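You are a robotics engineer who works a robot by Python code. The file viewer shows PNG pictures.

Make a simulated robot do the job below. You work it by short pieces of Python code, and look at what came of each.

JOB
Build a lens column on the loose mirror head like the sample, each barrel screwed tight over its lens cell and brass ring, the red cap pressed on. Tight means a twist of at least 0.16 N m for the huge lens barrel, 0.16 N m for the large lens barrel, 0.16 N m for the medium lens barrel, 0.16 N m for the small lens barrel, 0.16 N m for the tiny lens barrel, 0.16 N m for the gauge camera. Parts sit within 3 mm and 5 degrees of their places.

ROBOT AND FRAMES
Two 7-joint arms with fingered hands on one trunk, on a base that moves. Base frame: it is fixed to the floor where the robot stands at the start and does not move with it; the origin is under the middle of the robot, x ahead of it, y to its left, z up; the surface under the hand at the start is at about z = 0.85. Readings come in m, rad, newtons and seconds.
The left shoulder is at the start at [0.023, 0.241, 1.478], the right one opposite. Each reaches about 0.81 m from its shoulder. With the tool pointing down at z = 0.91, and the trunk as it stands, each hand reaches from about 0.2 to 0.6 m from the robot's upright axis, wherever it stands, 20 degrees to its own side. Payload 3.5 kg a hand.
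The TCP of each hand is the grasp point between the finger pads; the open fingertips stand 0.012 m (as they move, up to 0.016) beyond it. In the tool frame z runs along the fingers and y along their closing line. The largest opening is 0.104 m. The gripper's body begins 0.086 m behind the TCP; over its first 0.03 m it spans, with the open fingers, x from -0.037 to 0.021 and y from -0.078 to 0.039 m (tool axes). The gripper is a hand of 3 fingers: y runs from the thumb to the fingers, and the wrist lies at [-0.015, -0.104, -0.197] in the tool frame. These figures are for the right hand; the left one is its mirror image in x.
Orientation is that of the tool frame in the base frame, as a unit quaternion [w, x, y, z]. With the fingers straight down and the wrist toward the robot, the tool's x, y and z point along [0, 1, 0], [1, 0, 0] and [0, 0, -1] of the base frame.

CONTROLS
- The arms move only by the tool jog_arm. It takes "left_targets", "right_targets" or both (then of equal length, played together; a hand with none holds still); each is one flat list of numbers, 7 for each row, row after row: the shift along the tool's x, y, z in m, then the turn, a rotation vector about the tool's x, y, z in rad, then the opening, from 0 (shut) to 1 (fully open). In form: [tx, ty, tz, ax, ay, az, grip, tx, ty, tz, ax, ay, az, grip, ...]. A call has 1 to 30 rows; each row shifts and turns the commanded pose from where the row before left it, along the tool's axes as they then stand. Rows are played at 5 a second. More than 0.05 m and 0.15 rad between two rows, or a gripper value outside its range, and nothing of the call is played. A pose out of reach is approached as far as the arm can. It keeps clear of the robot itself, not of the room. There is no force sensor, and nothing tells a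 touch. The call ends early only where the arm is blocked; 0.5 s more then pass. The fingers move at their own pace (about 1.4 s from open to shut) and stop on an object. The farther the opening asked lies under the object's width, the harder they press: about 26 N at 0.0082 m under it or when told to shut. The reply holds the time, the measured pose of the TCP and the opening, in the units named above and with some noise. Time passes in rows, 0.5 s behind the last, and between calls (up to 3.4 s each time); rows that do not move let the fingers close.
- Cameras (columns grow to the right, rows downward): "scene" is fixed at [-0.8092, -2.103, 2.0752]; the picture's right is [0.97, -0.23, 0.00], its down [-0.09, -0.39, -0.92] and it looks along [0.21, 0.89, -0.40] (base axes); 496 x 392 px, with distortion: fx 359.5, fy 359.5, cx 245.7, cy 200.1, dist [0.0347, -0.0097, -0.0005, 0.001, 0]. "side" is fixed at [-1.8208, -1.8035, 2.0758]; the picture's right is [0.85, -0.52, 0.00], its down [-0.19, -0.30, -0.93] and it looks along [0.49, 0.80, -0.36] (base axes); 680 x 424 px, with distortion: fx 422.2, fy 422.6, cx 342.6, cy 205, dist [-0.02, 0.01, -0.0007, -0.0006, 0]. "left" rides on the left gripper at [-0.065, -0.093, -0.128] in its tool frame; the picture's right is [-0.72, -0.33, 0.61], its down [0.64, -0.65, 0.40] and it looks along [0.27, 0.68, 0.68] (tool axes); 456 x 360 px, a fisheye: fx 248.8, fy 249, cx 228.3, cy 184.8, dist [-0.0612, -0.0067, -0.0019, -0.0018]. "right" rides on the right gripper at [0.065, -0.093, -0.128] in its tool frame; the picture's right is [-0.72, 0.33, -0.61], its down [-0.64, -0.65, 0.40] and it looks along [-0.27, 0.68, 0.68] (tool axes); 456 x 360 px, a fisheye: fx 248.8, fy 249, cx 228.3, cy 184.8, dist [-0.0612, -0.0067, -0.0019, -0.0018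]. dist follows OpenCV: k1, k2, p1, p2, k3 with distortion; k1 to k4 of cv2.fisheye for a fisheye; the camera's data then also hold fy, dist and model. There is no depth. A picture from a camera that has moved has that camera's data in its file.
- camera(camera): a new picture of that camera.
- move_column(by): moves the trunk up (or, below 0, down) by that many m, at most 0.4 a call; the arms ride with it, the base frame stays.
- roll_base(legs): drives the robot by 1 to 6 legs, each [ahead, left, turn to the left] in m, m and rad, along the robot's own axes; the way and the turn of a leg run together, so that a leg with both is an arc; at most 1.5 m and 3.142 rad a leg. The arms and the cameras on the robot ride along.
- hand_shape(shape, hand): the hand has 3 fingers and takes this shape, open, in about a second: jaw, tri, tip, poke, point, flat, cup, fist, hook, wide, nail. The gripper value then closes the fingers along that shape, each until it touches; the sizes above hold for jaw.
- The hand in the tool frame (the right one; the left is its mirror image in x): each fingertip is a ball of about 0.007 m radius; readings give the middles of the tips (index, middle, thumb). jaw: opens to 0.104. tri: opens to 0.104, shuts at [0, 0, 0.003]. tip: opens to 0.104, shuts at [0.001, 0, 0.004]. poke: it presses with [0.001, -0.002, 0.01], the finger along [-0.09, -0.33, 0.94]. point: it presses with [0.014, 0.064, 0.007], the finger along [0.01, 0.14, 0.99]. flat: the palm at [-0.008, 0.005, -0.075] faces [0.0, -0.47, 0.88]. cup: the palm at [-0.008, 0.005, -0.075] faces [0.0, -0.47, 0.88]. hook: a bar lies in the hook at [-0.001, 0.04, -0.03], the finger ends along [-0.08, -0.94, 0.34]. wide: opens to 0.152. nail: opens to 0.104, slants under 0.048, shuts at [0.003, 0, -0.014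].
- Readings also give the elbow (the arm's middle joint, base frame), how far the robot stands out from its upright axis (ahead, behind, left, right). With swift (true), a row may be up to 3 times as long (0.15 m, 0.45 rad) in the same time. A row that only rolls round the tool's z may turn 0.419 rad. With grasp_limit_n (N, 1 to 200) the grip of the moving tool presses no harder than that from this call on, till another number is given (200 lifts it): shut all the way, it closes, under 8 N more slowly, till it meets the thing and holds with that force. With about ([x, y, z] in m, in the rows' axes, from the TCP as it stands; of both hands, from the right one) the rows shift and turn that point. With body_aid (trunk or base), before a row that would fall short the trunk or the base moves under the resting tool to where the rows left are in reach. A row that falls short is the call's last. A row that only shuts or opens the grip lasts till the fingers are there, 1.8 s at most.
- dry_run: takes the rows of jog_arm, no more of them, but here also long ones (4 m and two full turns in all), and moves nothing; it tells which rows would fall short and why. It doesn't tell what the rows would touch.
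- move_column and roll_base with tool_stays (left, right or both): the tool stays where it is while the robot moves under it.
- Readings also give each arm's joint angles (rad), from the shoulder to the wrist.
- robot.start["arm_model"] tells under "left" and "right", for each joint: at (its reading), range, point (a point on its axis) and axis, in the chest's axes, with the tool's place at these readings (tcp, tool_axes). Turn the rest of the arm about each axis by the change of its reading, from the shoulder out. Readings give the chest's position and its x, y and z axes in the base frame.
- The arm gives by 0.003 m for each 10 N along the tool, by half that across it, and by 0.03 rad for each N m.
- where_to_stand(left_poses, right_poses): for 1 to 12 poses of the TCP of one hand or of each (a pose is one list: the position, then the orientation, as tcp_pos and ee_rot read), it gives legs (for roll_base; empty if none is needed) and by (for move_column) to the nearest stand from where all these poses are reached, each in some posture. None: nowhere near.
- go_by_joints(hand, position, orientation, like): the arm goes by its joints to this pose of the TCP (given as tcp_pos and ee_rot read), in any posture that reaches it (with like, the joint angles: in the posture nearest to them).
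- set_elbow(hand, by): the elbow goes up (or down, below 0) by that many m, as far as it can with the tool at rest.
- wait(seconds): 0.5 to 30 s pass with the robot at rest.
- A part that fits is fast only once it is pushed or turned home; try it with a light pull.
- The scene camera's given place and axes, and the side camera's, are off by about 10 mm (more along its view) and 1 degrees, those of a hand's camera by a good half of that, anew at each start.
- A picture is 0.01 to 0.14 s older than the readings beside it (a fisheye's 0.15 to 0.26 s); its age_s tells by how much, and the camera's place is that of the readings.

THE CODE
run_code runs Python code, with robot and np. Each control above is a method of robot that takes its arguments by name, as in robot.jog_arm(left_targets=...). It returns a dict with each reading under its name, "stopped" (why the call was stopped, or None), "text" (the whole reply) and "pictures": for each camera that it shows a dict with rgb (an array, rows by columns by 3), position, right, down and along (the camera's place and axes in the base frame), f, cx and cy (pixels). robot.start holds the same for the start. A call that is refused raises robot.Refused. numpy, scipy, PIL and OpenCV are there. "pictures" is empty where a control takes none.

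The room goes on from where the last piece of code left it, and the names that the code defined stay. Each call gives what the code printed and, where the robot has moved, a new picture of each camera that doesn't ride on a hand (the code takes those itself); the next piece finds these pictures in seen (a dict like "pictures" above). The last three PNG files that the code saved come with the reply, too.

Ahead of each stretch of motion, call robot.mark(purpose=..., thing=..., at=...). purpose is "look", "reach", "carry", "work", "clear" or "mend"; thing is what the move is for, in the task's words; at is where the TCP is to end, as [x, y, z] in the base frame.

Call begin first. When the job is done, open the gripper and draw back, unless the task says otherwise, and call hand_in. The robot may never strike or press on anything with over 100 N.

Request:
begin()

```text
The code runs in /workdir/runs/start0.
t: 0.0
left_tcp_pos: [0.4686, -0.063, 1.2873]
left_ee_rot: [0.0, 0.707, 0.707, 0.001]
left_width: 0.1035
left_shape: jaw
left_fingertips: [[-0.0056, 0.0576, 0.0026], [0.0109, 0.0591, 0.0035], [0.0006, -0.0591, 0.0019]]
left_joint angles: [1.388, 0.035, -1.34, 1.595, -2.414, 1.717, -1.749]
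left_elbow: [0.3213, 0.2218, 1.4279]
right_tcp_pos: [0.2757, -0.3852, 1.1898]
right_ee_rot: [-0.002, 0.707, 0.707, 0.0]
right_width: 0.1037
right_shape: jaw
right_fingertips: [[0.0056, 0.0585, 0.003], [-0.0112, 0.0596, 0.0047], [-0.0001, -0.0581, 0.0022]]
right_joint angles: [0.305, 1.99, -1.007, 2.51, 0.325, -0.562, 1.517]
right_elbow: [0.0089, -0.5259, 1.5769]
trunk travel left (down, up): [-0.572, 0.182]
robot x, y, heading: [-0.0004, 0.0027, 0.002]
stands out: [0.545, 0.24, 0.299, 0.597]
chest position: [0.0033, -0.0007, 1.4762]
chest axes: [[1.0, 0.0, -0.0086], [0.0, 1.0, 0.0], [0.0086, 0.0, 1.0]]
at 0 s; pictures: scene, side
```

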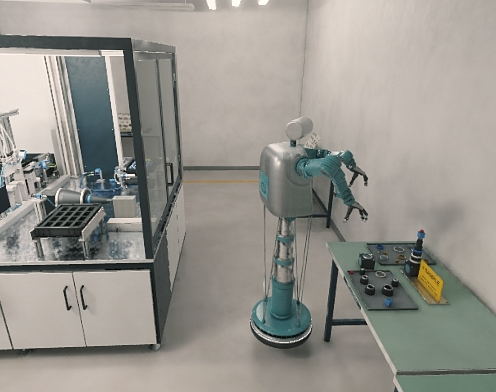

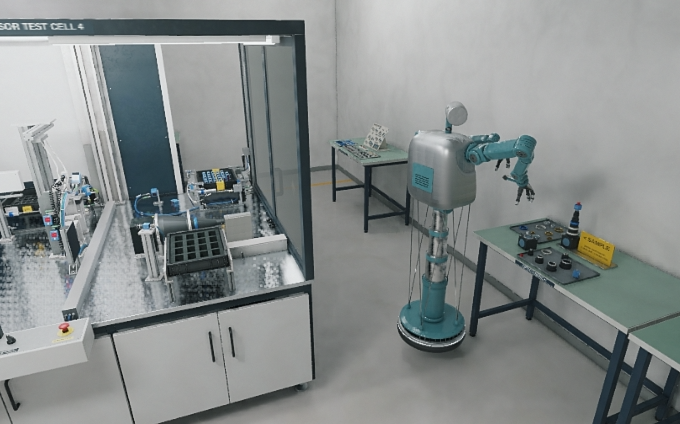

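```python
from PIL import Image
import cv2
print(robot.start.keys())
def save(p,name,scale=1,crop=None):
    im=Image.fromarray(np.asarray(p['rgb']).astype(np.uint8))
    if crop: im=im.crop(crop)
    im=im.resize((int(im.width*scale),int(im.height*scale)),Image.LANCZOS)
    im.save(name)
L=robot.camera(camera='left'); R=robot.camera(camera='right')
print(L['text'])
pl=L['pictures']['left']; pr=R['pictures']['right']
print({k:v for k,v in pl.items() if k!='rgb'})
print({k:v for k,v in pr.items() if k!='rgb'})
save(pl,'l.png',2.5); save(pr,'r.png',2.5)
save(robot.start['pictures']['side'],'s.png',6,(480,180,650,310))
print(robot.start['arm_model'])
```

```text
dict_keys(['stopped', 'text', 't', 'left_tcp_pos', 'left_ee_rot', 'left_width', 'left_shape', 'left_fingertips', 'left_joint angles', 'left_elbow', 'right_tcp_pos', 'right_ee_rot', 'right_width', 'right_shape', 'right_fingertips', 'right_joint angles', 'right_elbow', 'trunk travel left (down, up)', 'robot x, y, heading', 'stands out', 'chest position', 'chest axes', 'pictures', 'arm_model'])
taken
{'position': array([ 0.3749, -0.1269,  1.4126]), 'right': array([-0.325 , -0.719 , -0.6145]), 'down': array([-0.6536,  0.6403, -0.4035]), 'along': array([ 0.6835,  0.2704, -0.6781]), 'f': 248.8, 'cx': 228.3, 'cy': 184.8, 'fy': 249.0, 'dist': array([-0.0612, -0.0067, -0.0019, -0.0018]), 'model': 'fisheye', 'age_s': 0.222}
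{'position': array([ 0.1817, -0.3215,  1.3192]), 'right': array([ 0.3287, -0.7195,  0.6117]), 'down': array([-0.6509, -0.6418, -0.4053]), 'along': array([ 0.6843, -0.265 , -0.6794]), 'f': 248.8, 'cx': 228.3, 'cy': 184.8, 'fy': 249.0, 'dist': array([-0.0612, -0.0067, -0.0019, -0.0018]), 'model': 'fisheye', 'age_s': 0.234}
{'left': {'at': [1.38771, 0.03526, -1.34094, 1.59523, -2.41449, 1.71688, -1.74899], 'range': [[-1.15192, 2.96706], [-0.40143, 2.56563], [-2.56563, 2.56563], [0.03491, 2.51327], [-2.86234, 2.86234], [-2.00713, 2.00713], [-3.00197, 3.00197]], 'point': [[0.02, 0.1735, 0.0], [0.02, 0.2405, 0.0], [0.1089, 0.2437, -0.0165], [0.3185, 0.2232, -0.0486], [0.3514, 0.1368, -0.0339], [0.3611, -0.0476, 0.0081], [0.3945, -0.0475, -0.0355]], 'axis': [[0.0, -1.0, 0.0], [0.1821, 0.0, 0.9833], [-0.9827, -0.0352, 0.182], [-0.1694, -0.2276, -0.9589], [-0.0512, 0.9737, -0.2221], [0.7808, 0.1777, 0.5989], [-0.6086, -0.0004, 0.7935]], 'slides': [False, False, False, False, False, False, False], 'tcp': [0.4672, -0.0626, -0.1882], 'tool_axes': [[-0.0006, 1.0, 0.0001], [1.0, 0.0005, 0.0085], [0.0085, 0.0001, -1.0]]}, 'right': {'at': [0.30491, 1.98985, -1.00723, 2.50996, 0.32393, -0.56252, 1.51669], 'range': [[-1.15192, 2.96706], [-0.40143, 2.56563], [-2.56563, 2.56563], [0.03491, 2.51327], [-2.86234, 2.86234], [-2.00713, 2.00713], [-3.00197, 3.00197]], 'point': [[0.02, -0.1735, 0.0], [0.02, -0.2405, 0.0], [0.0089, -0.3232, 0.0351], [0.0045, -0.5259, 0.1005], [0.0674, -0.5018, 0.0355], [0.1689, -0.4007, -0.0882], [0.2023, -0.4006, -0.1319]], 'axis': [[0.0, -1.0, 0.0], [-0.9539, 0.0, -0.3001], [-0.1221, -0.9135, 0.3881], [0.66, 0.2173, 0.7192], [0.5363, 0.5342, -0.6535], [0.7931, -0.054, 0.6067], [0.6076, 0.0018, -0.7942]], 'slides': [False, False, False, False, False, False, False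], 'tcp': [0.2747, -0.3852, -0.2847], 'tool_axes': [[-0.0012, 1.0, 0.0014], [1.0, 0.0011, 0.0073], [0.0073, 0.0014, -1.0]]}}
at 0 s; pictures: l.png, r.png, s.png
```

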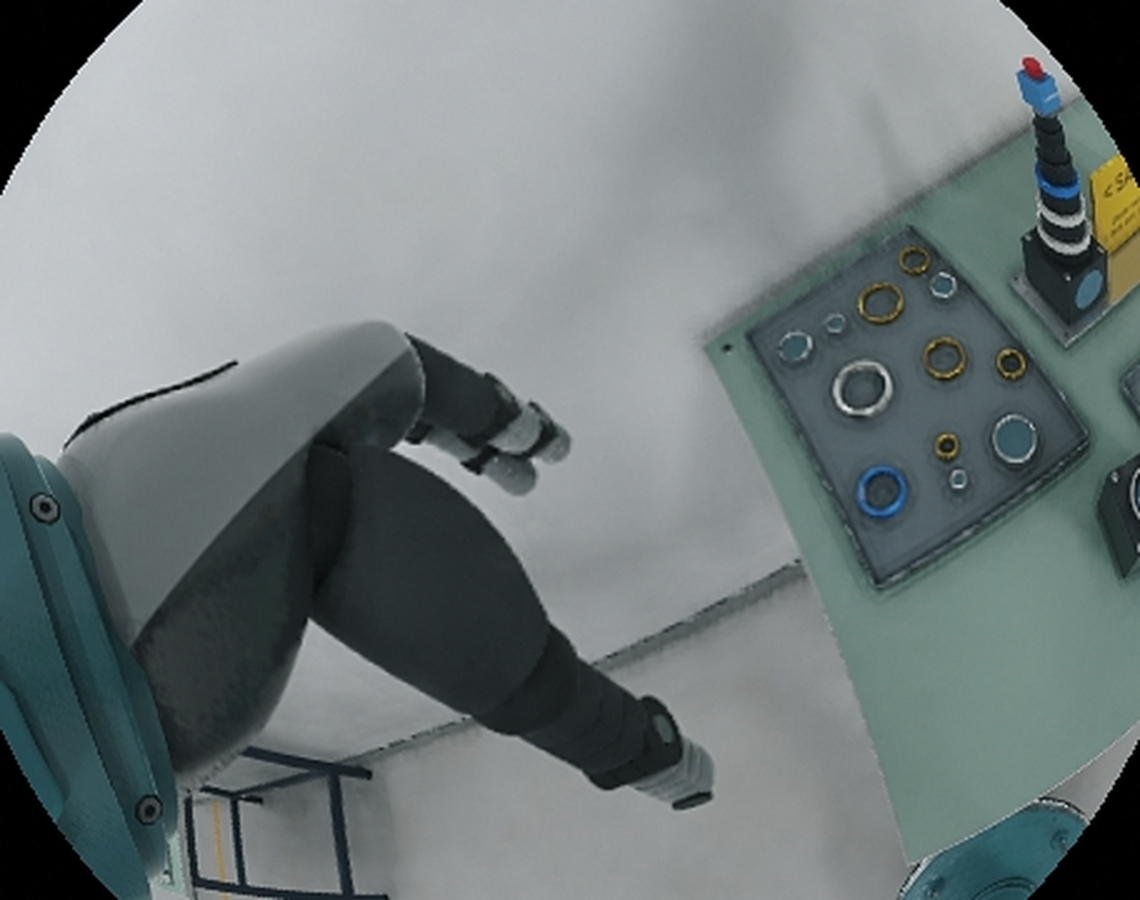

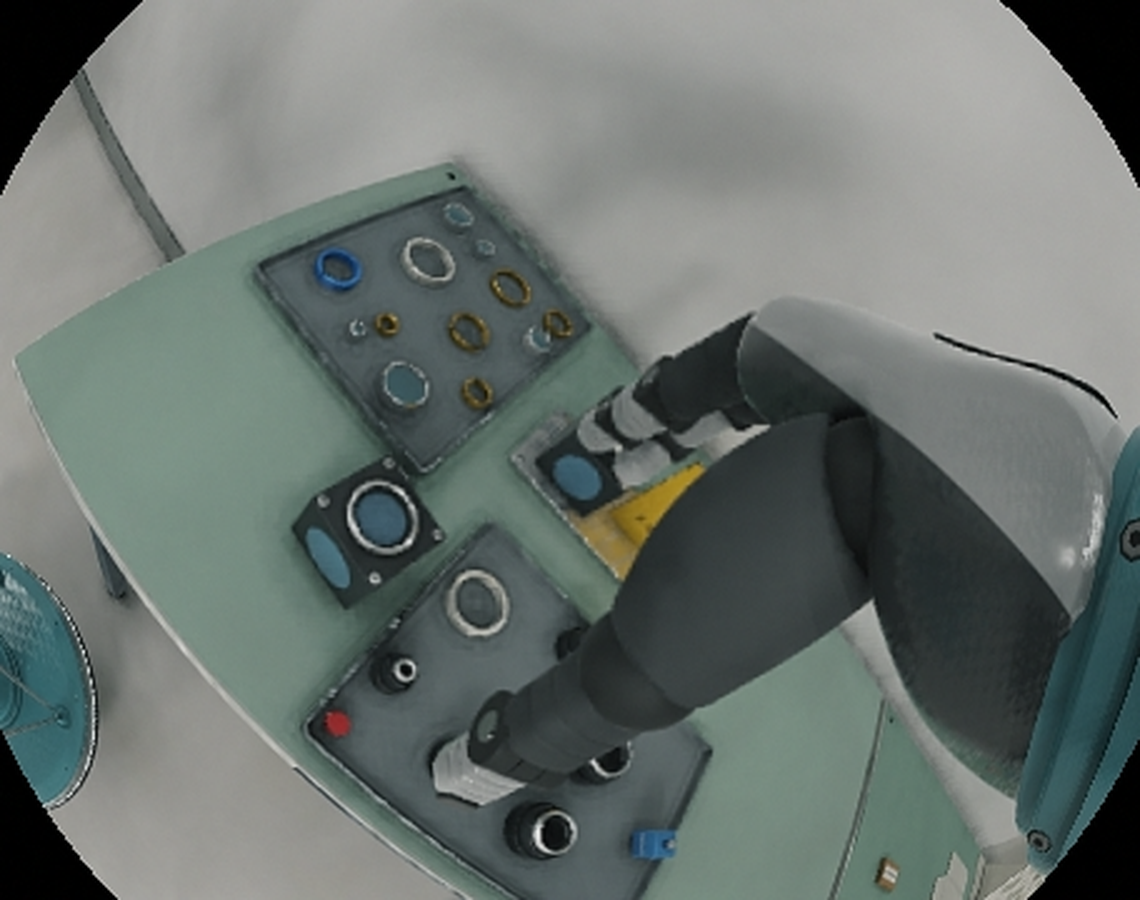

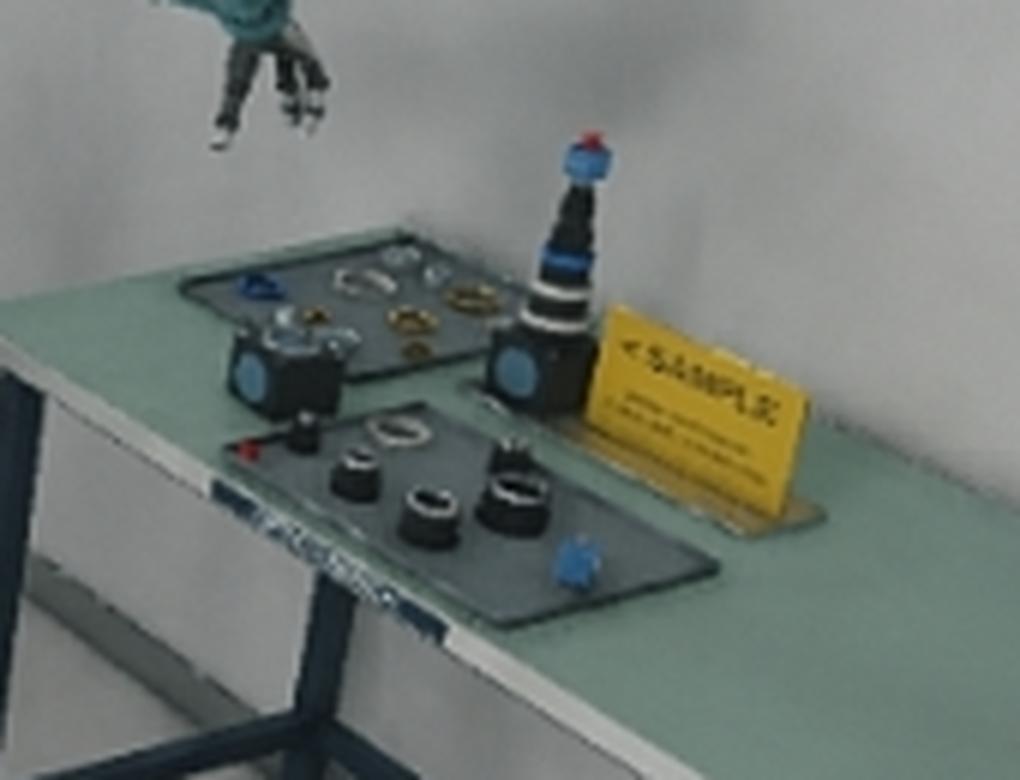

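```python
from scipy.spatial.transform import Rotation as Rot
from PIL import ImageDraw
def camR(p): return np.array([p['right'],p['down'],p['along']],float)  # rows
def proj(p,X):
    X=np.asarray(X,float); sh=X.shape[:-1]; X=X.reshape(-1,3)
    c=(X-np.asarray(p['position']))@camR(p).T
    d=np.asarray(p['dist']); fx=p['f']; fy=p.get('fy',fx)
    if p.get('model')=='fisheye':
        r=np.hypot(c[:,0],c[:,1]); th=np.arctan2(r,c[:,2])
        td=th*(1+d[0]*th**2+d[1]*th**4+d[2]*th**6+d[3]*th**8)
        s=td/np.maximum(r,1e-12); u=c[:,0]*s; v=c[:,1]*s
        bad=th>1.25; u[bad]=1e3
    else:
        x=c[:,0]/c[:,2]; y=c[:,1]/c[:,2]; r2=x*x+y*y
        k=1+d[0]*r2+d[1]*r2**2+d[4]*r2**3
        u=x*k+2*d[2]*x*y+d[3]*(r2+2*x*x); v=y*k+d[2]*(r2+2*y*y)+2*d[3]*x*y
    return np.stack([u*fx+p['cx'],v*fy+p['cy']],-1).reshape(sh+(2,))
def ray(p,uv):
    uv=np.asarray(uv,float).reshape(-1,2)
    d=np.asarray(p['dist']); fx=p['f']; fy=p.get('fy',fx)
    x=(uv[:,0]-p['cx'])/fx; y=(uv[:,1]-p['cy'])/fy
    if p.get('model')=='fisheye':
        td=np.hypot(x,y); th=td.copy()
        for i in range(30):
            th=td/(1+d[0]*th**2+d[1]*th**4+d[2]*th**6+d[3]*th**8)
        s=np.sin(th)/np.maximum(td,1e-12)
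        c=np.stack([x*s,y*s,np.cos(th)],-1)
    else:
        K=np.array([[fx,0,p['cx']],[0,fy,p['cy']],[0,0,1]])
        n=cv2.undistortPoints(uv.reshape(-1,1,2),K,d).reshape(-1,2)
        c=np.c_[n,np.ones(len(n))]; c/=np.linalg.norm(c,axis=1)[:,None]
    return c@camR(p)
def onz(p,uv,z):
    r=ray(p,uv); o=np.asarray(p['position'])
    return o+r*((z-o[2])/r[:,2])[:,None]
def tri(obs):
    A=np.zeros((3,3)); b=np.zeros(3)
    for p,uv in obs:
        r=ray(p,uv)[0]; M=np.eye(3)-np.outer(r,r); A+=M; b+=M@np.asarray(p['position'])
    X=np.linalg.solve(A,b)
    return X,[np.round(proj(p,X)-uv,1) for p,uv in obs]
def grab(cam,n=6):
    ps=[robot.camera(camera=cam)['pictures'][cam] for i in range(n)]
    p=dict(ps[-1]); p['rgb']=np.mean([q['rgb'].astype(float) for q in ps],0)
    for k in ['position','right','down','along']:
        p[k]=np.mean([q[k] for q in ps],0)
    U,S,Vt=np.linalg.svd(camR(p)); Rm=U@Vt
    p['right'],p['down'],p['along']=Rm
    p['spread']=np.std([q['position'] for q in ps],0)
    return p
def topview(p,z,xr,yr,res=0.0005,grid=0.05,gain=1.0):
    # image: up = +x, left = +y
    xs=np.arange(xr[1],xr[0],-res); ys=np.arange(yr[1],yr[0],-res)
    X=np.stack(np.meshgrid(xs,ys,indexing='ij')+[np.full((len(xs),len(ys)),z)],-1) if False else np.dstack(list(np.meshgrid(xs,ys,indexing='ij'))+[np.full((len(xs),len(ys)),z)])
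    uv=proj(p,X).astype(np.float32)
    im=cv2.remap(np.asarray(p['rgb'],np.float32),uv[...,0],uv[...,1],cv2.INTER_CUBIC)
    im=Image.fromarray(np.clip(im*gain,0,255).astype(np.uint8)); d=ImageDraw.Draw(im)
    if grid:
        for x in np.arange(np.ceil(xr[0]/grid)*grid,xr[1],grid):
            r=(xr[1]-x)/res; d.line([(0,r),(8,r)],fill=(255,255,0)); d.text((10,r-5),'%.3f'%x,fill=(255,255,0))
            for y in np.arange(np.ceil(yr[0]/grid)*grid,yr[1],grid):
                c=(yr[1]-y)/res; d.line([(c-3,r),(c+3,r)],fill=(255,255,0)); d.line([(c,r-3),(c,r+3)],fill=(255,255,0))
        for y in np.arange(np.ceil(yr[0]/grid)*grid,yr[1],grid):
            c=(yr[1]-y)/res; d.text((c-15,0),'%.3f'%y,fill=(255,255,0))
    return im
L0=grab('left',10); R0=grab('right',10); S0=grab('side',10); C0=grab('scene',10)
print(L0['spread'],R0['spread'])
for n,a,b in [('blue',(881,491),(338,268)),('white',(862,388),(428,260)),('bigcell',(1015,438),(405,384)),('tinybrass',(946,445),(387,323)),('brass',(880,302),(510,288)),('cell',(795,347),(458,214)),('screw',(727,348),(452,176))]:
    print(n,tri([(L0,(np.array(a)+.5)/2.5-.5),(R0,(np.array(b)+.5)/2.5-.5)]))
topview(L0,0.855,(0.2,0.8),(-0.5,0.1),0.0006).save('a.png')
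topview(R0,0.855,(0.15,0.8),(-0.75,0.1),0.0007).save('b.png')
save(S0,'c.png',10,(550,195,630,280))
```

```text
[5.55111512e-17 0.00000000e+00 2.22044605e-16] [0.00000000e+00 5.55111512e-17 2.22044605e-16]
blue (array([ 0.62000656, -0.17641231,  0.8700708 ]), [array([-0. ,  0.3]), array([ 0.2, -0. ])])
white (array([ 0.72088426, -0.23336468,  0.87162653]), [array([-0. ,  0.1]), array([ 0.1, -0. ])])
bigcell (array([ 0.5597346 , -0.31117389,  0.875897  ]), [array([-0. ,  0.1]), array([ 0.1, -0. ])])
tinybrass (array([ 0.60901255, -0.25573321,  0.86931333]), [array([-0. ,  0.1]), array([ 0.1, -0. ])])
brass (array([ 0.79091282, -0.32472931,  0.86660528]), [array([-0.,  0.]), array([ 0., -0.])])
cell (array([ 0.81379169, -0.21218127,  0.88105059]), [array([ 0., -0.]), array([-0.,  0.])])
screw (array([ 0.8991419 , -0.15576776,  0.86282468]), [array([ 0. , -0.2]), array([-0.2,  0. ])])
at 0 s; pictures: a.png, b.png, c.png
```

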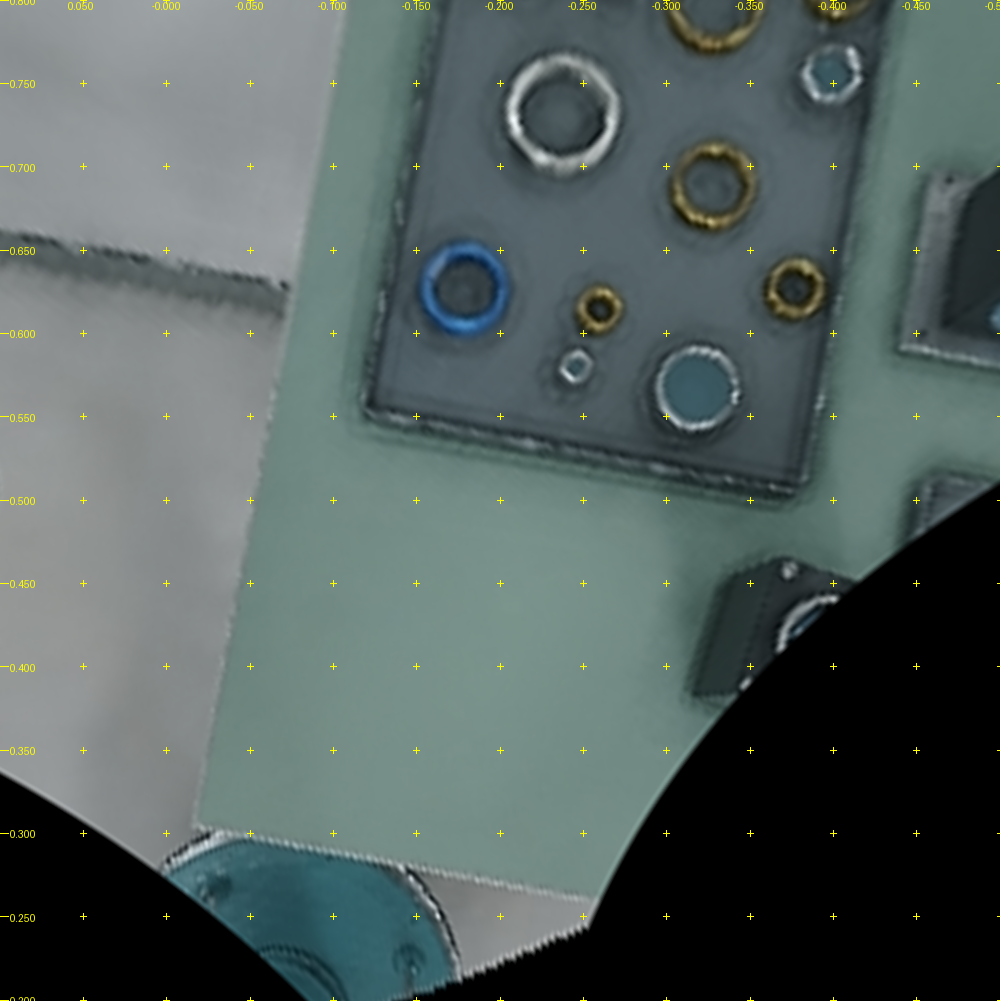

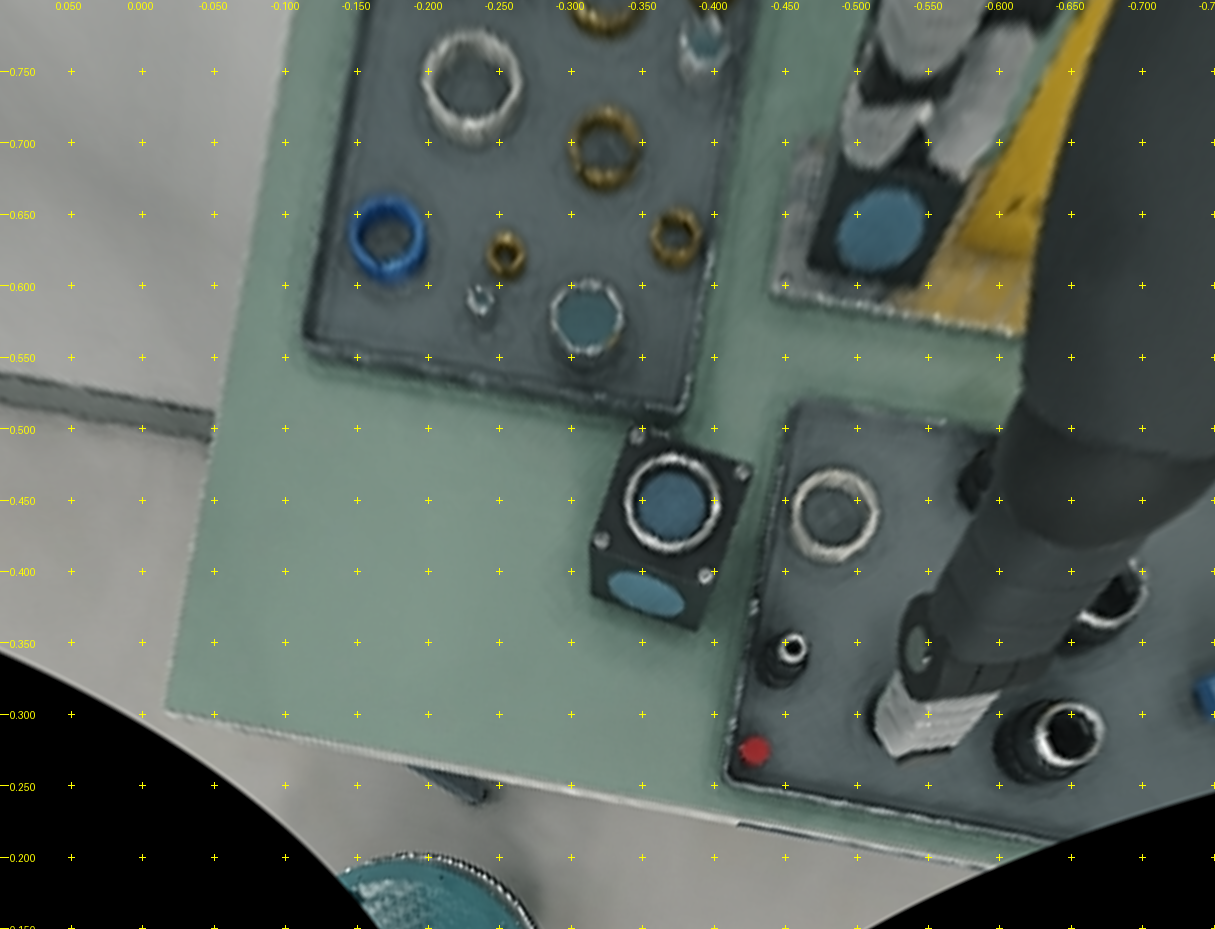

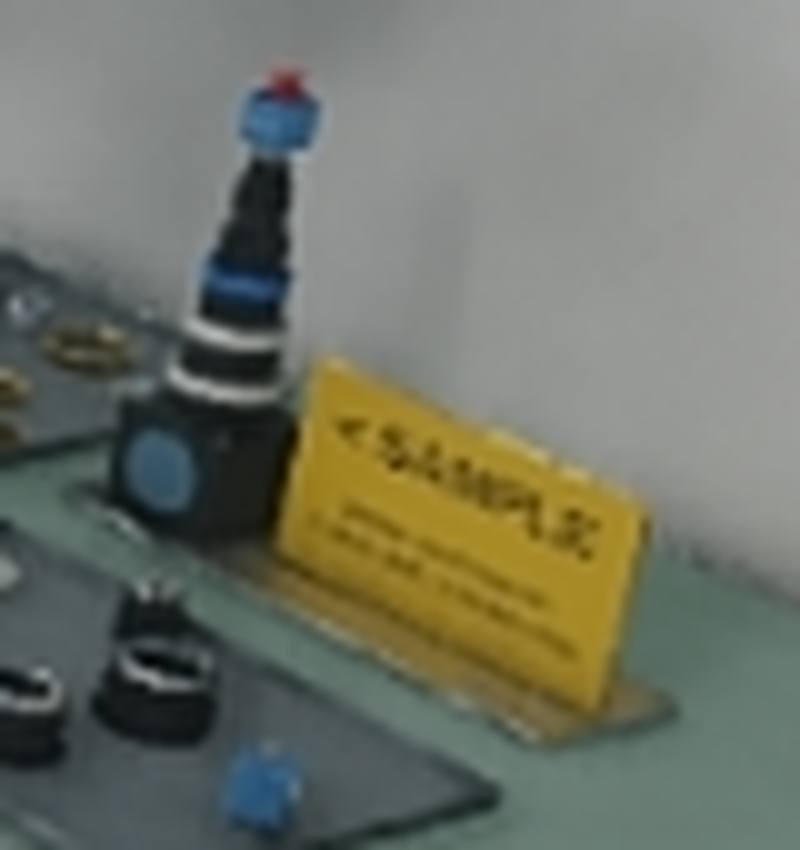

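```python
a=robot.camera(camera='left'); b=robot.camera(camera='left')
print(a.keys())
print(np.std(a['pictures']['left']['rgb'].astype(float)-b['pictures']['left']['rgb']), a['pictures']['left']['position'],b['pictures']['left']['position'])
for k,v in robot.start.items():
    if k not in('pictures','arm_model','text'): print(k,repr(v))
print([m for m in dir(robot) if not m.startswith('_')])
def qdown(yaw):
    # tool y axis (thumb->fingers) has heading yaw; z down
    y=np.array([np.cos(yaw),np.sin(yaw),0]); z=np.array([0,0,-1.]); x=np.cross(y,z)
    return np.c_[x,y,z]
def R2q(Rm):
    q=Rot.from_matrix(Rm).as_quat(); return [float(q[3]),float(q[0]),float(q[1]),float(q[2])]
def q2R(q): return Rot.from_quat([q[1],q[2],q[3],q[0]]).as_matrix()
def pose(p,Rm): return [float(v) for v in p]+R2q(Rm)
h=np.radians(-10.7)
r=robot.where_to_stand(left_poses=[pose([0.81,-0.21,0.865],qdown(h)),pose([0.80,-0.40,0.865],qdown(h-0.3)),pose([0.41,-0.37,0.93],qdown(h-0.6))],right_poses=[pose([0.41,-0.37,1.0],qdown(h+0.6)),pose([0.31,-0.75,0.88],qdown(h))])
print(r['text'])
save(C0,'c.png',5,(230,130,470,350))
save(S0,'d.png',4,(380,100,640,370))
```

```text
dict_keys(['stopped', 'text', 'taken', 'pictures'])
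4.555301581214841 [ 0.3749 -0.1269  1.4126] [ 0.3749 -0.1269  1.4126]
stopped None
t 0.0
left_tcp_pos [0.4686, -0.063, 1.2873]
left_ee_rot [0.0, 0.707, 0.707, 0.001]
left_width 0.1035
left_shape 'jaw'
left_fingertips [[-0.0056, 0.0576, 0.0026], [0.0109, 0.0591, 0.0035], [0.0006, -0.0591, 0.0019]]
left_joint angles [1.388, 0.035, -1.34, 1.595, -2.414, 1.717, -1.749]
left_elbow [0.3213, 0.2218, 1.4279]
right_tcp_pos [0.2757, -0.3852, 1.1898]
right_ee_rot [-0.002, 0.707, 0.707, 0.0]
right_width 0.1037
right_shape 'jaw'
right_fingertips [[0.0056, 0.0585, 0.003], [-0.0112, 0.0596, 0.0047], [-0.0001, -0.0581, 0.0022]]
right_joint angles [0.305, 1.99, -1.007, 2.51, 0.325, -0.562, 1.517]
right_elbow [0.0089, -0.5259, 1.5769]
trunk travel left (down, up) [-0.572, 0.182]
robot x, y, heading [-0.0004, 0.0027, 0.002]
stands out [0.545, 0.24, 0.299, 0.597]
chest position [0.0033, -0.0007, 1.4762]
chest axes [[1.0, 0.0, -0.0086], [0.0, 1.0, 0.0], [0.0086, 0.0, 1.0]]
['Refused', 'start']
legs: [[0.075, -0.3, 0.0], [0.0, 0.0, -1.047]]
by: -0.1
at 0 s; pictures: scene, side, c.png, d.png
```

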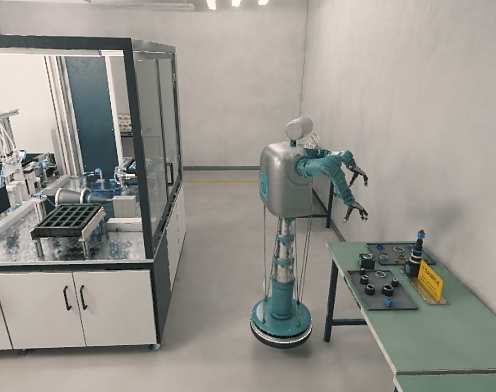

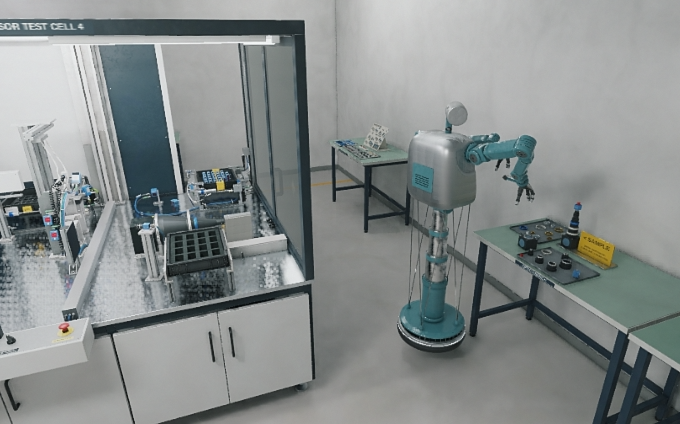

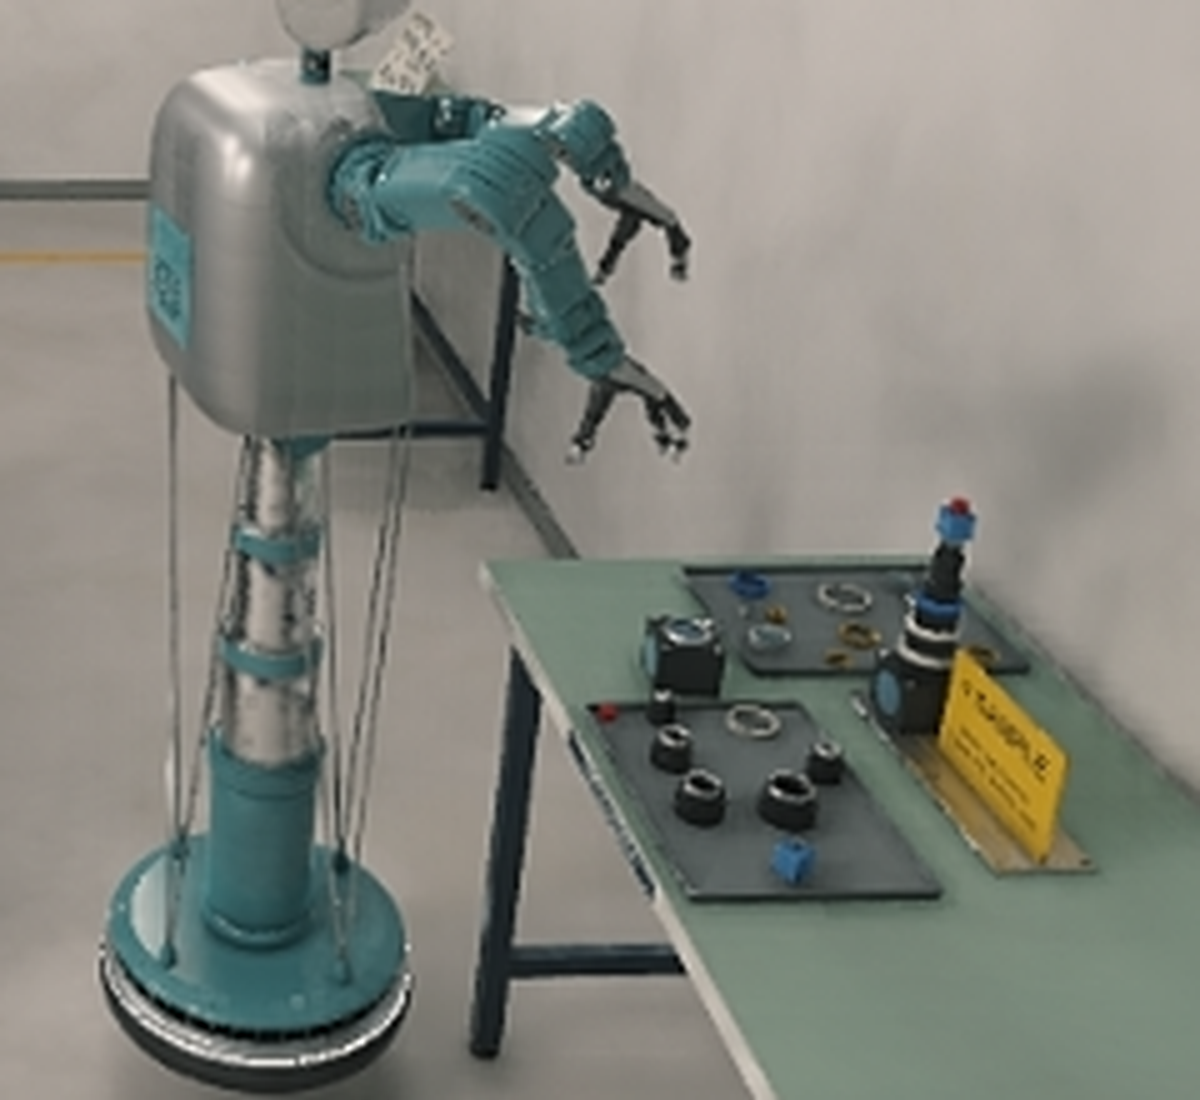

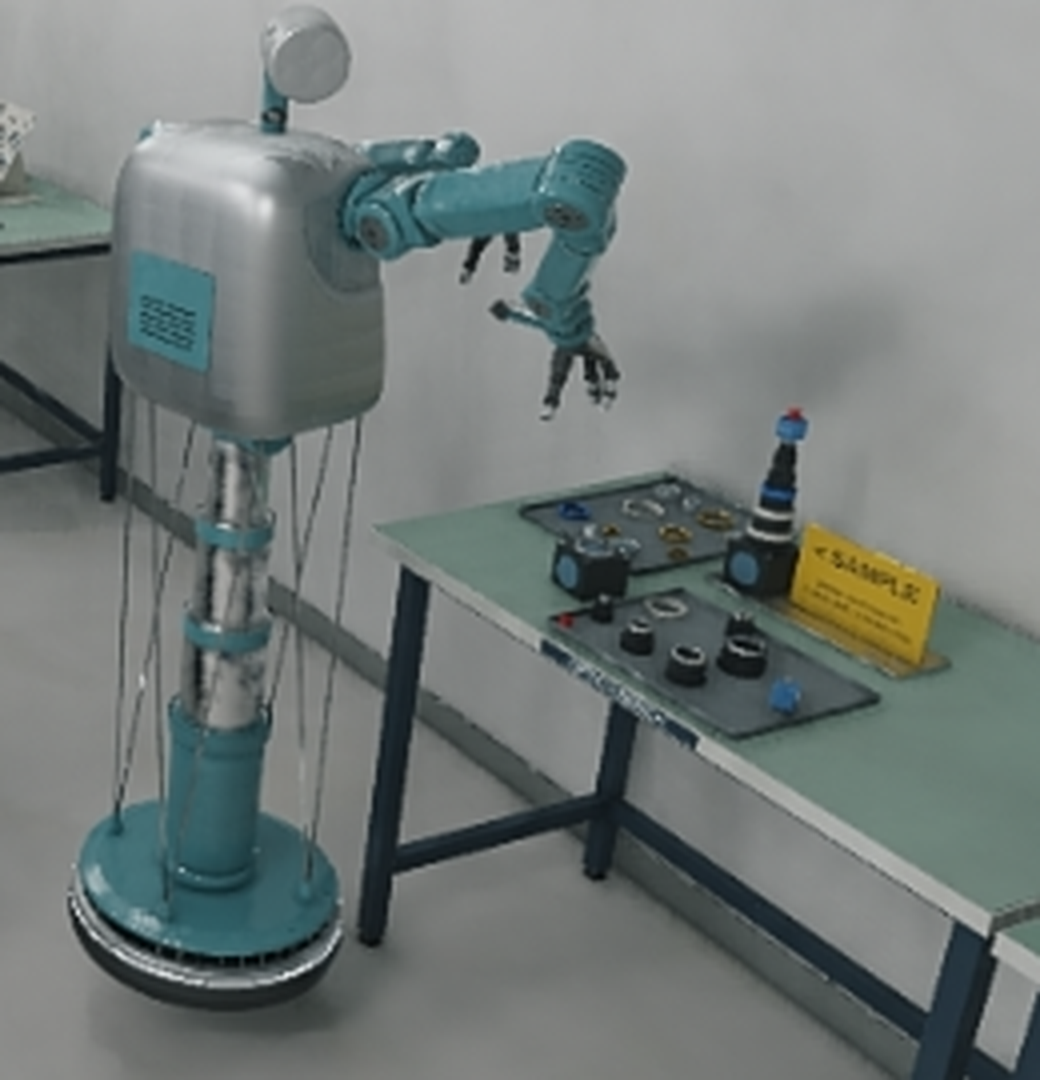

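```python
AM=robot.start['arm_model']
def rotm(a,t):
    a=np.asarray(a,float); a=a/np.linalg.norm(a)
    K=np.array([[0,-a[2],a[1]],[a[2],0,-a[0]],[-a[1],a[0],0]])
    return np.eye(3)+np.sin(t)*K+(1-np.cos(t))*K@K
def fk(hand,q,full=False):
    m=AM[hand]; Rm=np.eye(3); t=np.zeros(3); P=[];A=[]
    for i in range(7):
        p=np.array(m['point'][i]); a=np.array(m['axis'][i])
        P.append(Rm@p+t); A.append(Rm@a)
        Ri=rotm(a,q[i]-m['at'][i]); t=t+Rm@(p-Ri@p); Rm=Rm@Ri
    T=np.array(m['tool_axes']).T; U,S,Vt=np.linalg.svd(T); T=U@Vt
    pos=Rm@np.array(m['tcp'])+t; Rt=Rm@T
    return (pos,Rt,np.array(P),np.array(A)) if full else (pos,Rt)
def ik(hand,pos,Rt,q0,it=80,mid_w=0.02):
    m=AM[hand]; lo,hi=np.array(m['range']).T; q=np.array(q0,float); mid=(lo+hi)/2
    for k in range(it):
        p,Rc,P,A=fk(hand,q,True)
        e=np.r_[pos-p,0.3*Rot.from_matrix(Rt@Rc.T).as_rotvec()]
        J=np.r_[np.cross(A,p-P).T,0.3*A.T]
        Jp=J.T@np.linalg.inv(J@J.T+2e-4*np.eye(6))
        g=-mid_w*((q-mid)/((hi-lo)/2))**5*5 if k<it-15 else 0*q
        dq=Jp@e+(np.eye(7)-Jp@J)@g
        dq*=min(1,0.3/max(np.abs(dq).max(),1e-9))
        q=np.clip(q+dq,lo+0.01,hi-0.01)
    p,Rc=fk(hand,q)
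    return q,np.linalg.norm(pos-p),np.linalg.norm(Rot.from_matrix(Rt@Rc.T).as_rotvec())
for hnd in['left','right']:
    p,Rt,P,A=fk(hnd,AM[hnd]['at'],True); print(hnd,np.round(Rt.T@(P-p).T,3).T[3:], np.linalg.norm(P[3]-P[1]),np.linalg.norm(P[5]-P[3]))
def up(uv,s,o=(0,0)): return (np.array(uv)+.5)/s-.5+np.array(o)
print('cap top',tri([(L0,up((1030,62),2.5)),(S0,up((285,75),10,(550,195))),(C0,up((960,503),5,(230,130)))]))
print('table corner',tri([(L0,up((905,862),2.5)),(R0,up((15,360),2.5)),(S0,up((374,528),4,(380,100))),(C0,up((480,562),5,(230,130)))]))
print('head top',tri([(R0,up((382,517),2.5)),(S0,up((600,540),4,(380,100))),(C0,up((688,630),5,(230,130)))]))
# side view on plane y=0
def planeview(p,o,a,b,ar,br,res=0.001,gain=1):
    # image right = a, up = b
    A=np.arange(ar[0],ar[1],res); B=np.arange(br[1],br[0],-res)
    X=np.array(o)+A[None,:,None]*np.array(a)+B[:,None,None]*np.array(b)
    uv=proj(p,X).astype(np.float32)
    im=cv2.remap(np.asarray(p['rgb'],np.float32),uv[...,0],uv[...,1],cv2.INTER_CUBIC)
    return Image.fromarray(np.clip(im*gain,0,255).astype(np.uint8))
planeview(C0,[0,-0.17,0],[1,0,0],[0,0,1],(-0.4,0.8),(0.6,1.7),0.001).save('a.png')
save(L0,'b.png',8,(385,10,456,150))
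```

```text
left [[ 0.286 -0.147 -0.141]
 [ 0.199 -0.114 -0.155]
 [ 0.015 -0.104 -0.197]
 [ 0.015 -0.071 -0.153]] 0.302924908186831 0.27993265261487454
right [[-0.14  -0.268 -0.387]
 [-0.116 -0.205 -0.322]
 [-0.015 -0.104 -0.197]
 [-0.015 -0.071 -0.153]] 0.3029746854111743 0.2798394003709985
cap top (array([ 0.62975021, -0.5180826 ,  1.13689165]), [array([5.3, 3.3]), array([-1.9,  8. ]), array([ 4.4, -9.3])])
table corner (array([ 0.30247205, -0.01434144,  0.82423033]), [array([ 2.4, -0.2]), array([0.5, 6.6]), array([-3.1,  6.8]), array([ 4.1, -8.2])])
head top (array([ 0.40240607, -0.37609655,  0.91546829]), [array([2.4, 8.2]), array([-3. ,  8.2]), array([ 4.2, -9.2])])
at 0 s; pictures: a.png, b.png
```

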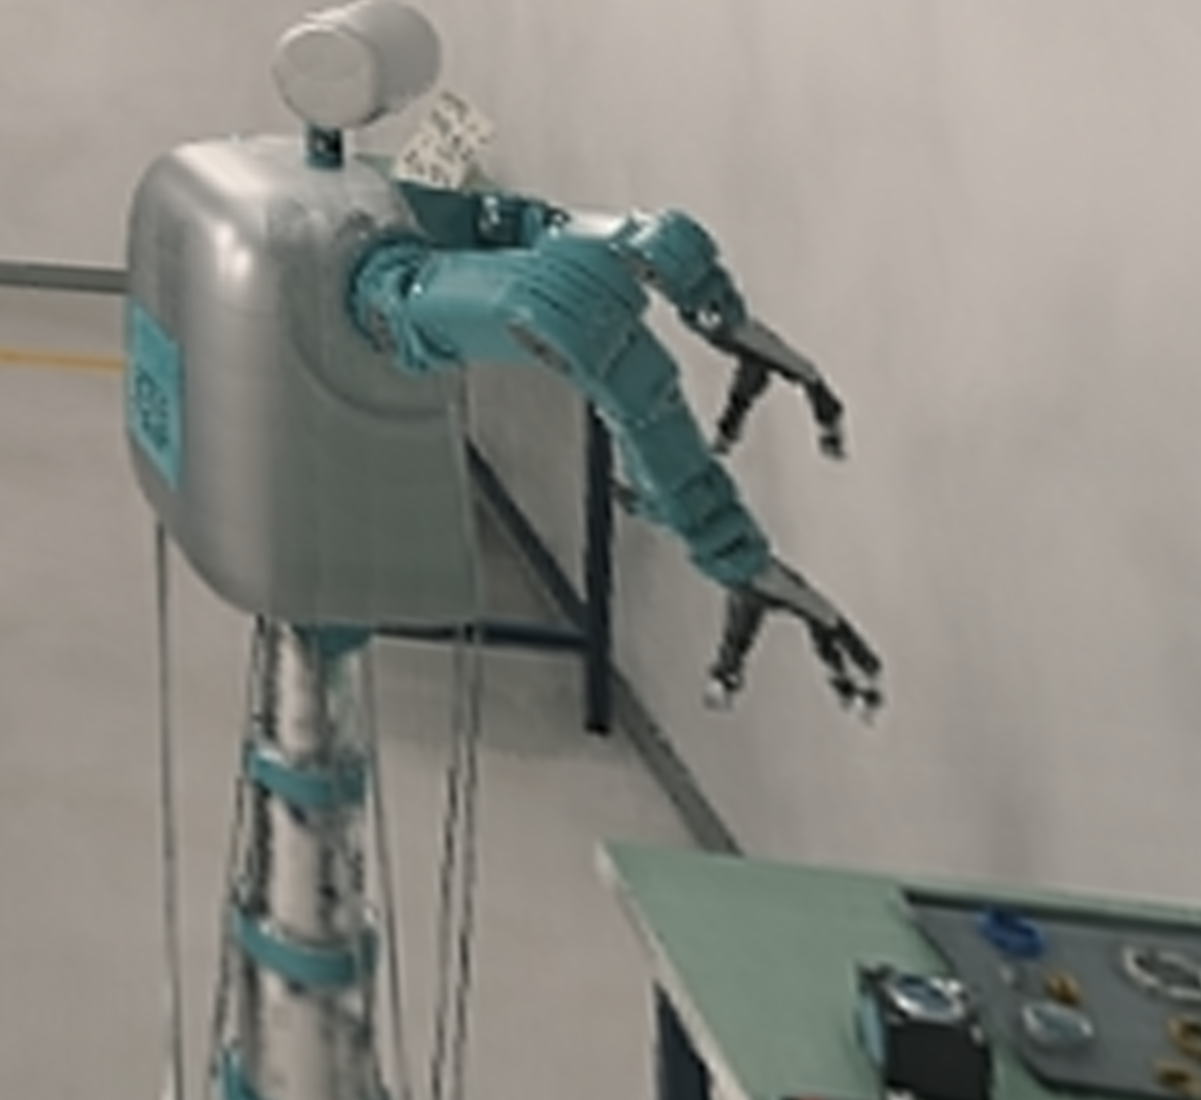

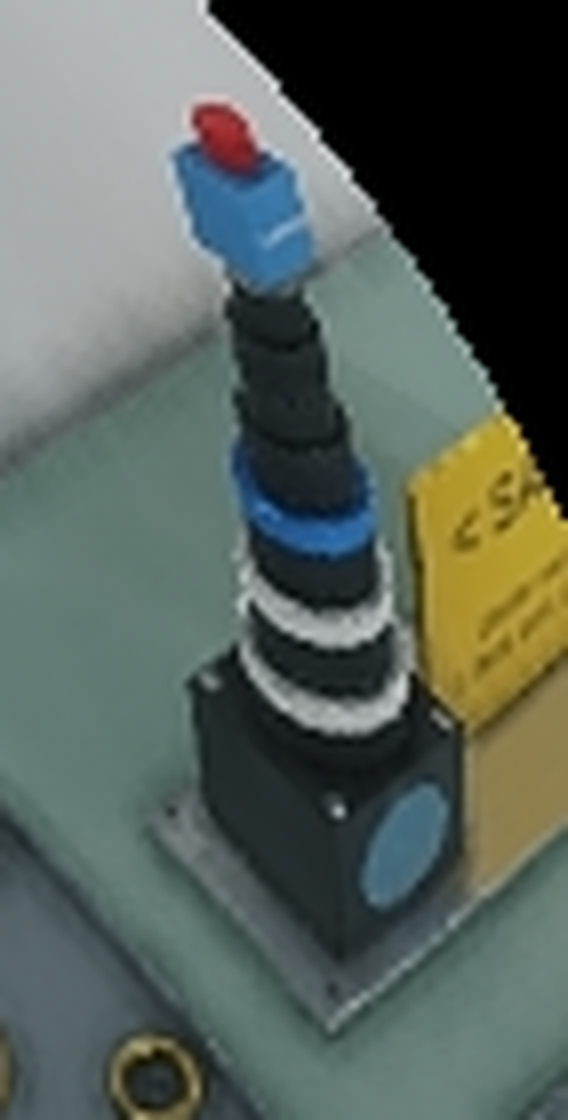

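```python
def Rz(a): return rotm([0,0,1],a)
th=np.radians(-10.7); U=np.array([np.cos(th),np.sin(th),0]); V=np.array([-np.sin(th),np.cos(th),0]); W=np.array([0,0,1.])
far=[(0.814,-0.212),(0.81,-0.40),(0.79,-0.325),(0.81,-0.265)]
rp=[(0.435,-0.485),(0.33,-0.445),(0.272,-0.425),(0.28,-0.62),(0.37,-0.655),(0.45,-0.59),(0.30,-0.74)]
HEAD=np.array([0.402,-0.372])
for u0 in [0.10,0.13]:
  for v0 in [-0.22,-0.28,-0.34]:
    for hd in [-25,-35,-45]:
        b=u0*U+v0*V; Rb=Rz(np.radians(hd))
        sl=b+Rb@[0.023,0.241,0]; sr=b+Rb@[0.023,-0.241,0]
        df=max(np.hypot(*(np.array(f)-sl[:2])) for f in far)-0.105
        dz=np.sqrt(max(0.565**2-df**2,0))
        dr=[np.hypot(*(np.array(f)-sr[:2])) for f in rp]
        print(u0,v0,hd,'far horiz %.3f max shoulder z %.3f'%(df,1.057+dz),'head L %.3f R %.3f'%(np.hypot(*(HEAD-sl[:2])),np.hypot(*(HEAD-sr[:2]))),'R picks %.2f..%.2f'%(min(dr),max(dr)),'head in robot',np.round(Rb.T@(np.r_[HEAD,0]-b),2)[:2])
```

```text
0.1 -0.22 -25 far horiz 0.628 max shoulder z 1.057 head L 0.411 R 0.435 R picks 0.30..0.49 head in robot [0.37 0.02]
0.1 -0.22 -35 far horiz 0.585 max shoulder z 1.057 head L 0.372 R 0.470 R picks 0.33..0.53 head in robot [0.36 0.09]
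0.1 -0.22 -45 far horiz 0.545 max shoulder z 1.207 head L 0.331 R 0.501 R picks 0.37..0.57 head in robot [0.34 0.15]
0.1 -0.28 -25 far horiz 0.609 max shoulder z 1.057 head L 0.370 R 0.462 R picks 0.32..0.49 head in robot [0.36 0.08]
0.1 -0.28 -35 far horiz 0.568 max shoulder z 1.057 head L 0.329 R 0.493 R picks 0.35..0.53 head in robot [0.34 0.14]
0.1 -0.28 -45 far horiz 0.528 max shoulder z 1.258 head L 0.287 R 0.521 R picks 0.38..0.57 head in robot [0.31 0.2 ]
0.1 -0.34 -25 far horiz 0.596 max shoulder z 1.057 head L 0.334 R 0.494 R picks 0.33..0.50 head in robot [0.34 0.14]
0.1 -0.34 -35 far horiz 0.555 max shoulder z 1.164 head L 0.292 R 0.523 R picks 0.37..0.53 head in robot [0.31 0.19]
0.1 -0.34 -45 far horiz 0.517 max shoulder z 1.285 head L 0.250 R 0.547 R picks 0.41..0.57 head in robot [0.27 0.25]
0.13 -0.22 -25 far horiz 0.599 max shoulder z 1.057 head L 0.391 R 0.408 R picks 0.27..0.46 head in robot [0.34 0.01]
0.13 -0.22 -35 far horiz 0.557 max shoulder z 1.150 head L 0.353 R 0.442 R picks 0.31..0.50 head in robot [0.33 0.07]
0.13 -0.22 -45 far horiz 0.516 max shoulder z 1.286 head L 0.313 R 0.472 R picks 0.34..0.54 head in robot [0.32 0.13]
0.13 -0.28 -25 far horiz 0.580 max shoulder z 1.057 head L 0.347 R 0.436 R picks 0.30..0.46 head in robot [0.33 0.07]
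0.13 -0.28 -35 far horiz 0.539 max shoulder z 1.227 head L 0.308 R 0.466 R picks 0.33..0.50 head in robot [0.31 0.13]
0.13 -0.28 -45 far horiz 0.499 max shoulder z 1.322 head L 0.266 R 0.494 R picks 0.36..0.54 head in robot [0.28 0.18]
0.13 -0.34 -25 far horiz 0.566 max shoulder z 1.057 head L 0.309 R 0.470 R picks 0.30..0.47 head in robot [0.31 0.13]
0.13 -0.34 -35 far horiz 0.525 max shoulder z 1.265 head L 0.268 R 0.497 R picks 0.34..0.51 head in robot [0.28 0.18]
0.13 -0.34 -45 far horiz 0.487 max shoulder z 1.343 head L 0.226 R 0.521 R picks 0.38..0.54 head in robot [0.25 0.23]
at 0 s; pictures: none, as the robot has not moved
```

```python
def row_to(p0,R0_,p1,R1,g):
    return list(R0_.T@(np.array(p1)-p0))+list(Rot.from_matrix(R0_.T@R1).as_rotvec())+[g]
p0=np.array(robot.start['left_tcp_pos']); Rl0=q2R(robot.start['left_ee_rot'])
for x in [0.64,0.68,0.72,0.76,0.82]:
    r=robot.dry_run(left_targets=row_to(p0,Rl0,[x,0.24,0.865],qdown(0),1.0))
    print(x,r['text'])
```

```text
0.64 left hand would fall short: row 1 (row 1: the arm is stretched; short by 0.112 m and 0.0 rad; the last pose is in reach with the trunk moved by -0.2 m; with body_aid the robot looks for a place from which the rows are in reach)
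left fingertips at the last pose, as now bent (base frame): [[0.697, 0.234, 0.859], [0.698, 0.251, 0.858], [0.58, 0.24, 0.861]]
0.68 left hand would fall short: row 1 (row 1: the arm is stretched; short by 0.155 m and 0.0 rad; the last pose is in reach with the trunk moved by -0.25 m; with body_aid the robot looks for a place from which the rows are in reach)
left fingertips at the last pose, as now bent (base frame): [[0.737, 0.234, 0.859], [0.738, 0.251, 0.858], [0.62, 0.24, 0.861]]
0.72 left hand would fall short: row 1 (row 1: the arm is stretched; short by 0.196 m and 0.0 rad; the last pose is in reach with the trunk moved by -0.35 m; with body_aid the robot looks for a place from which the rows are in reach)
left fingertips at the last pose, as now bent (base frame): [[0.777, 0.234, 0.859], [0.778, 0.251, 0.858], [0.66, 0.24, 0.86]]
0.76 left hand would fall short: row 1 (row 1: the arm is stretched; short by 0.236 m and 0.0 rad; the last pose is in reach with the trunk moved by -0.45 m; with body_aid the robot looks for a place from which the rows are in reach)
left fingertips at the last pose, as now bent (base frame): [[0.817, 0.234, 0.859], [0.818, 0.251, 0.858], [0.7, 0.24, 0.86]]
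0.82 left hand would fall short: row 1 (row 1: the arm is stretched; short by 0.296 m and 0.0 rad; the last pose is in reach with the trunk moved by -0.5 m; with body_aid the robot looks for a place from which the rows are in reach)
left fingertips at the last pose, as now bent (base frame): [[0.877, 0.234, 0.859], [0.878, 0.251, 0.858], [0.76, 0.24, 0.86]]
at 0 s; pictures: scene, side
```

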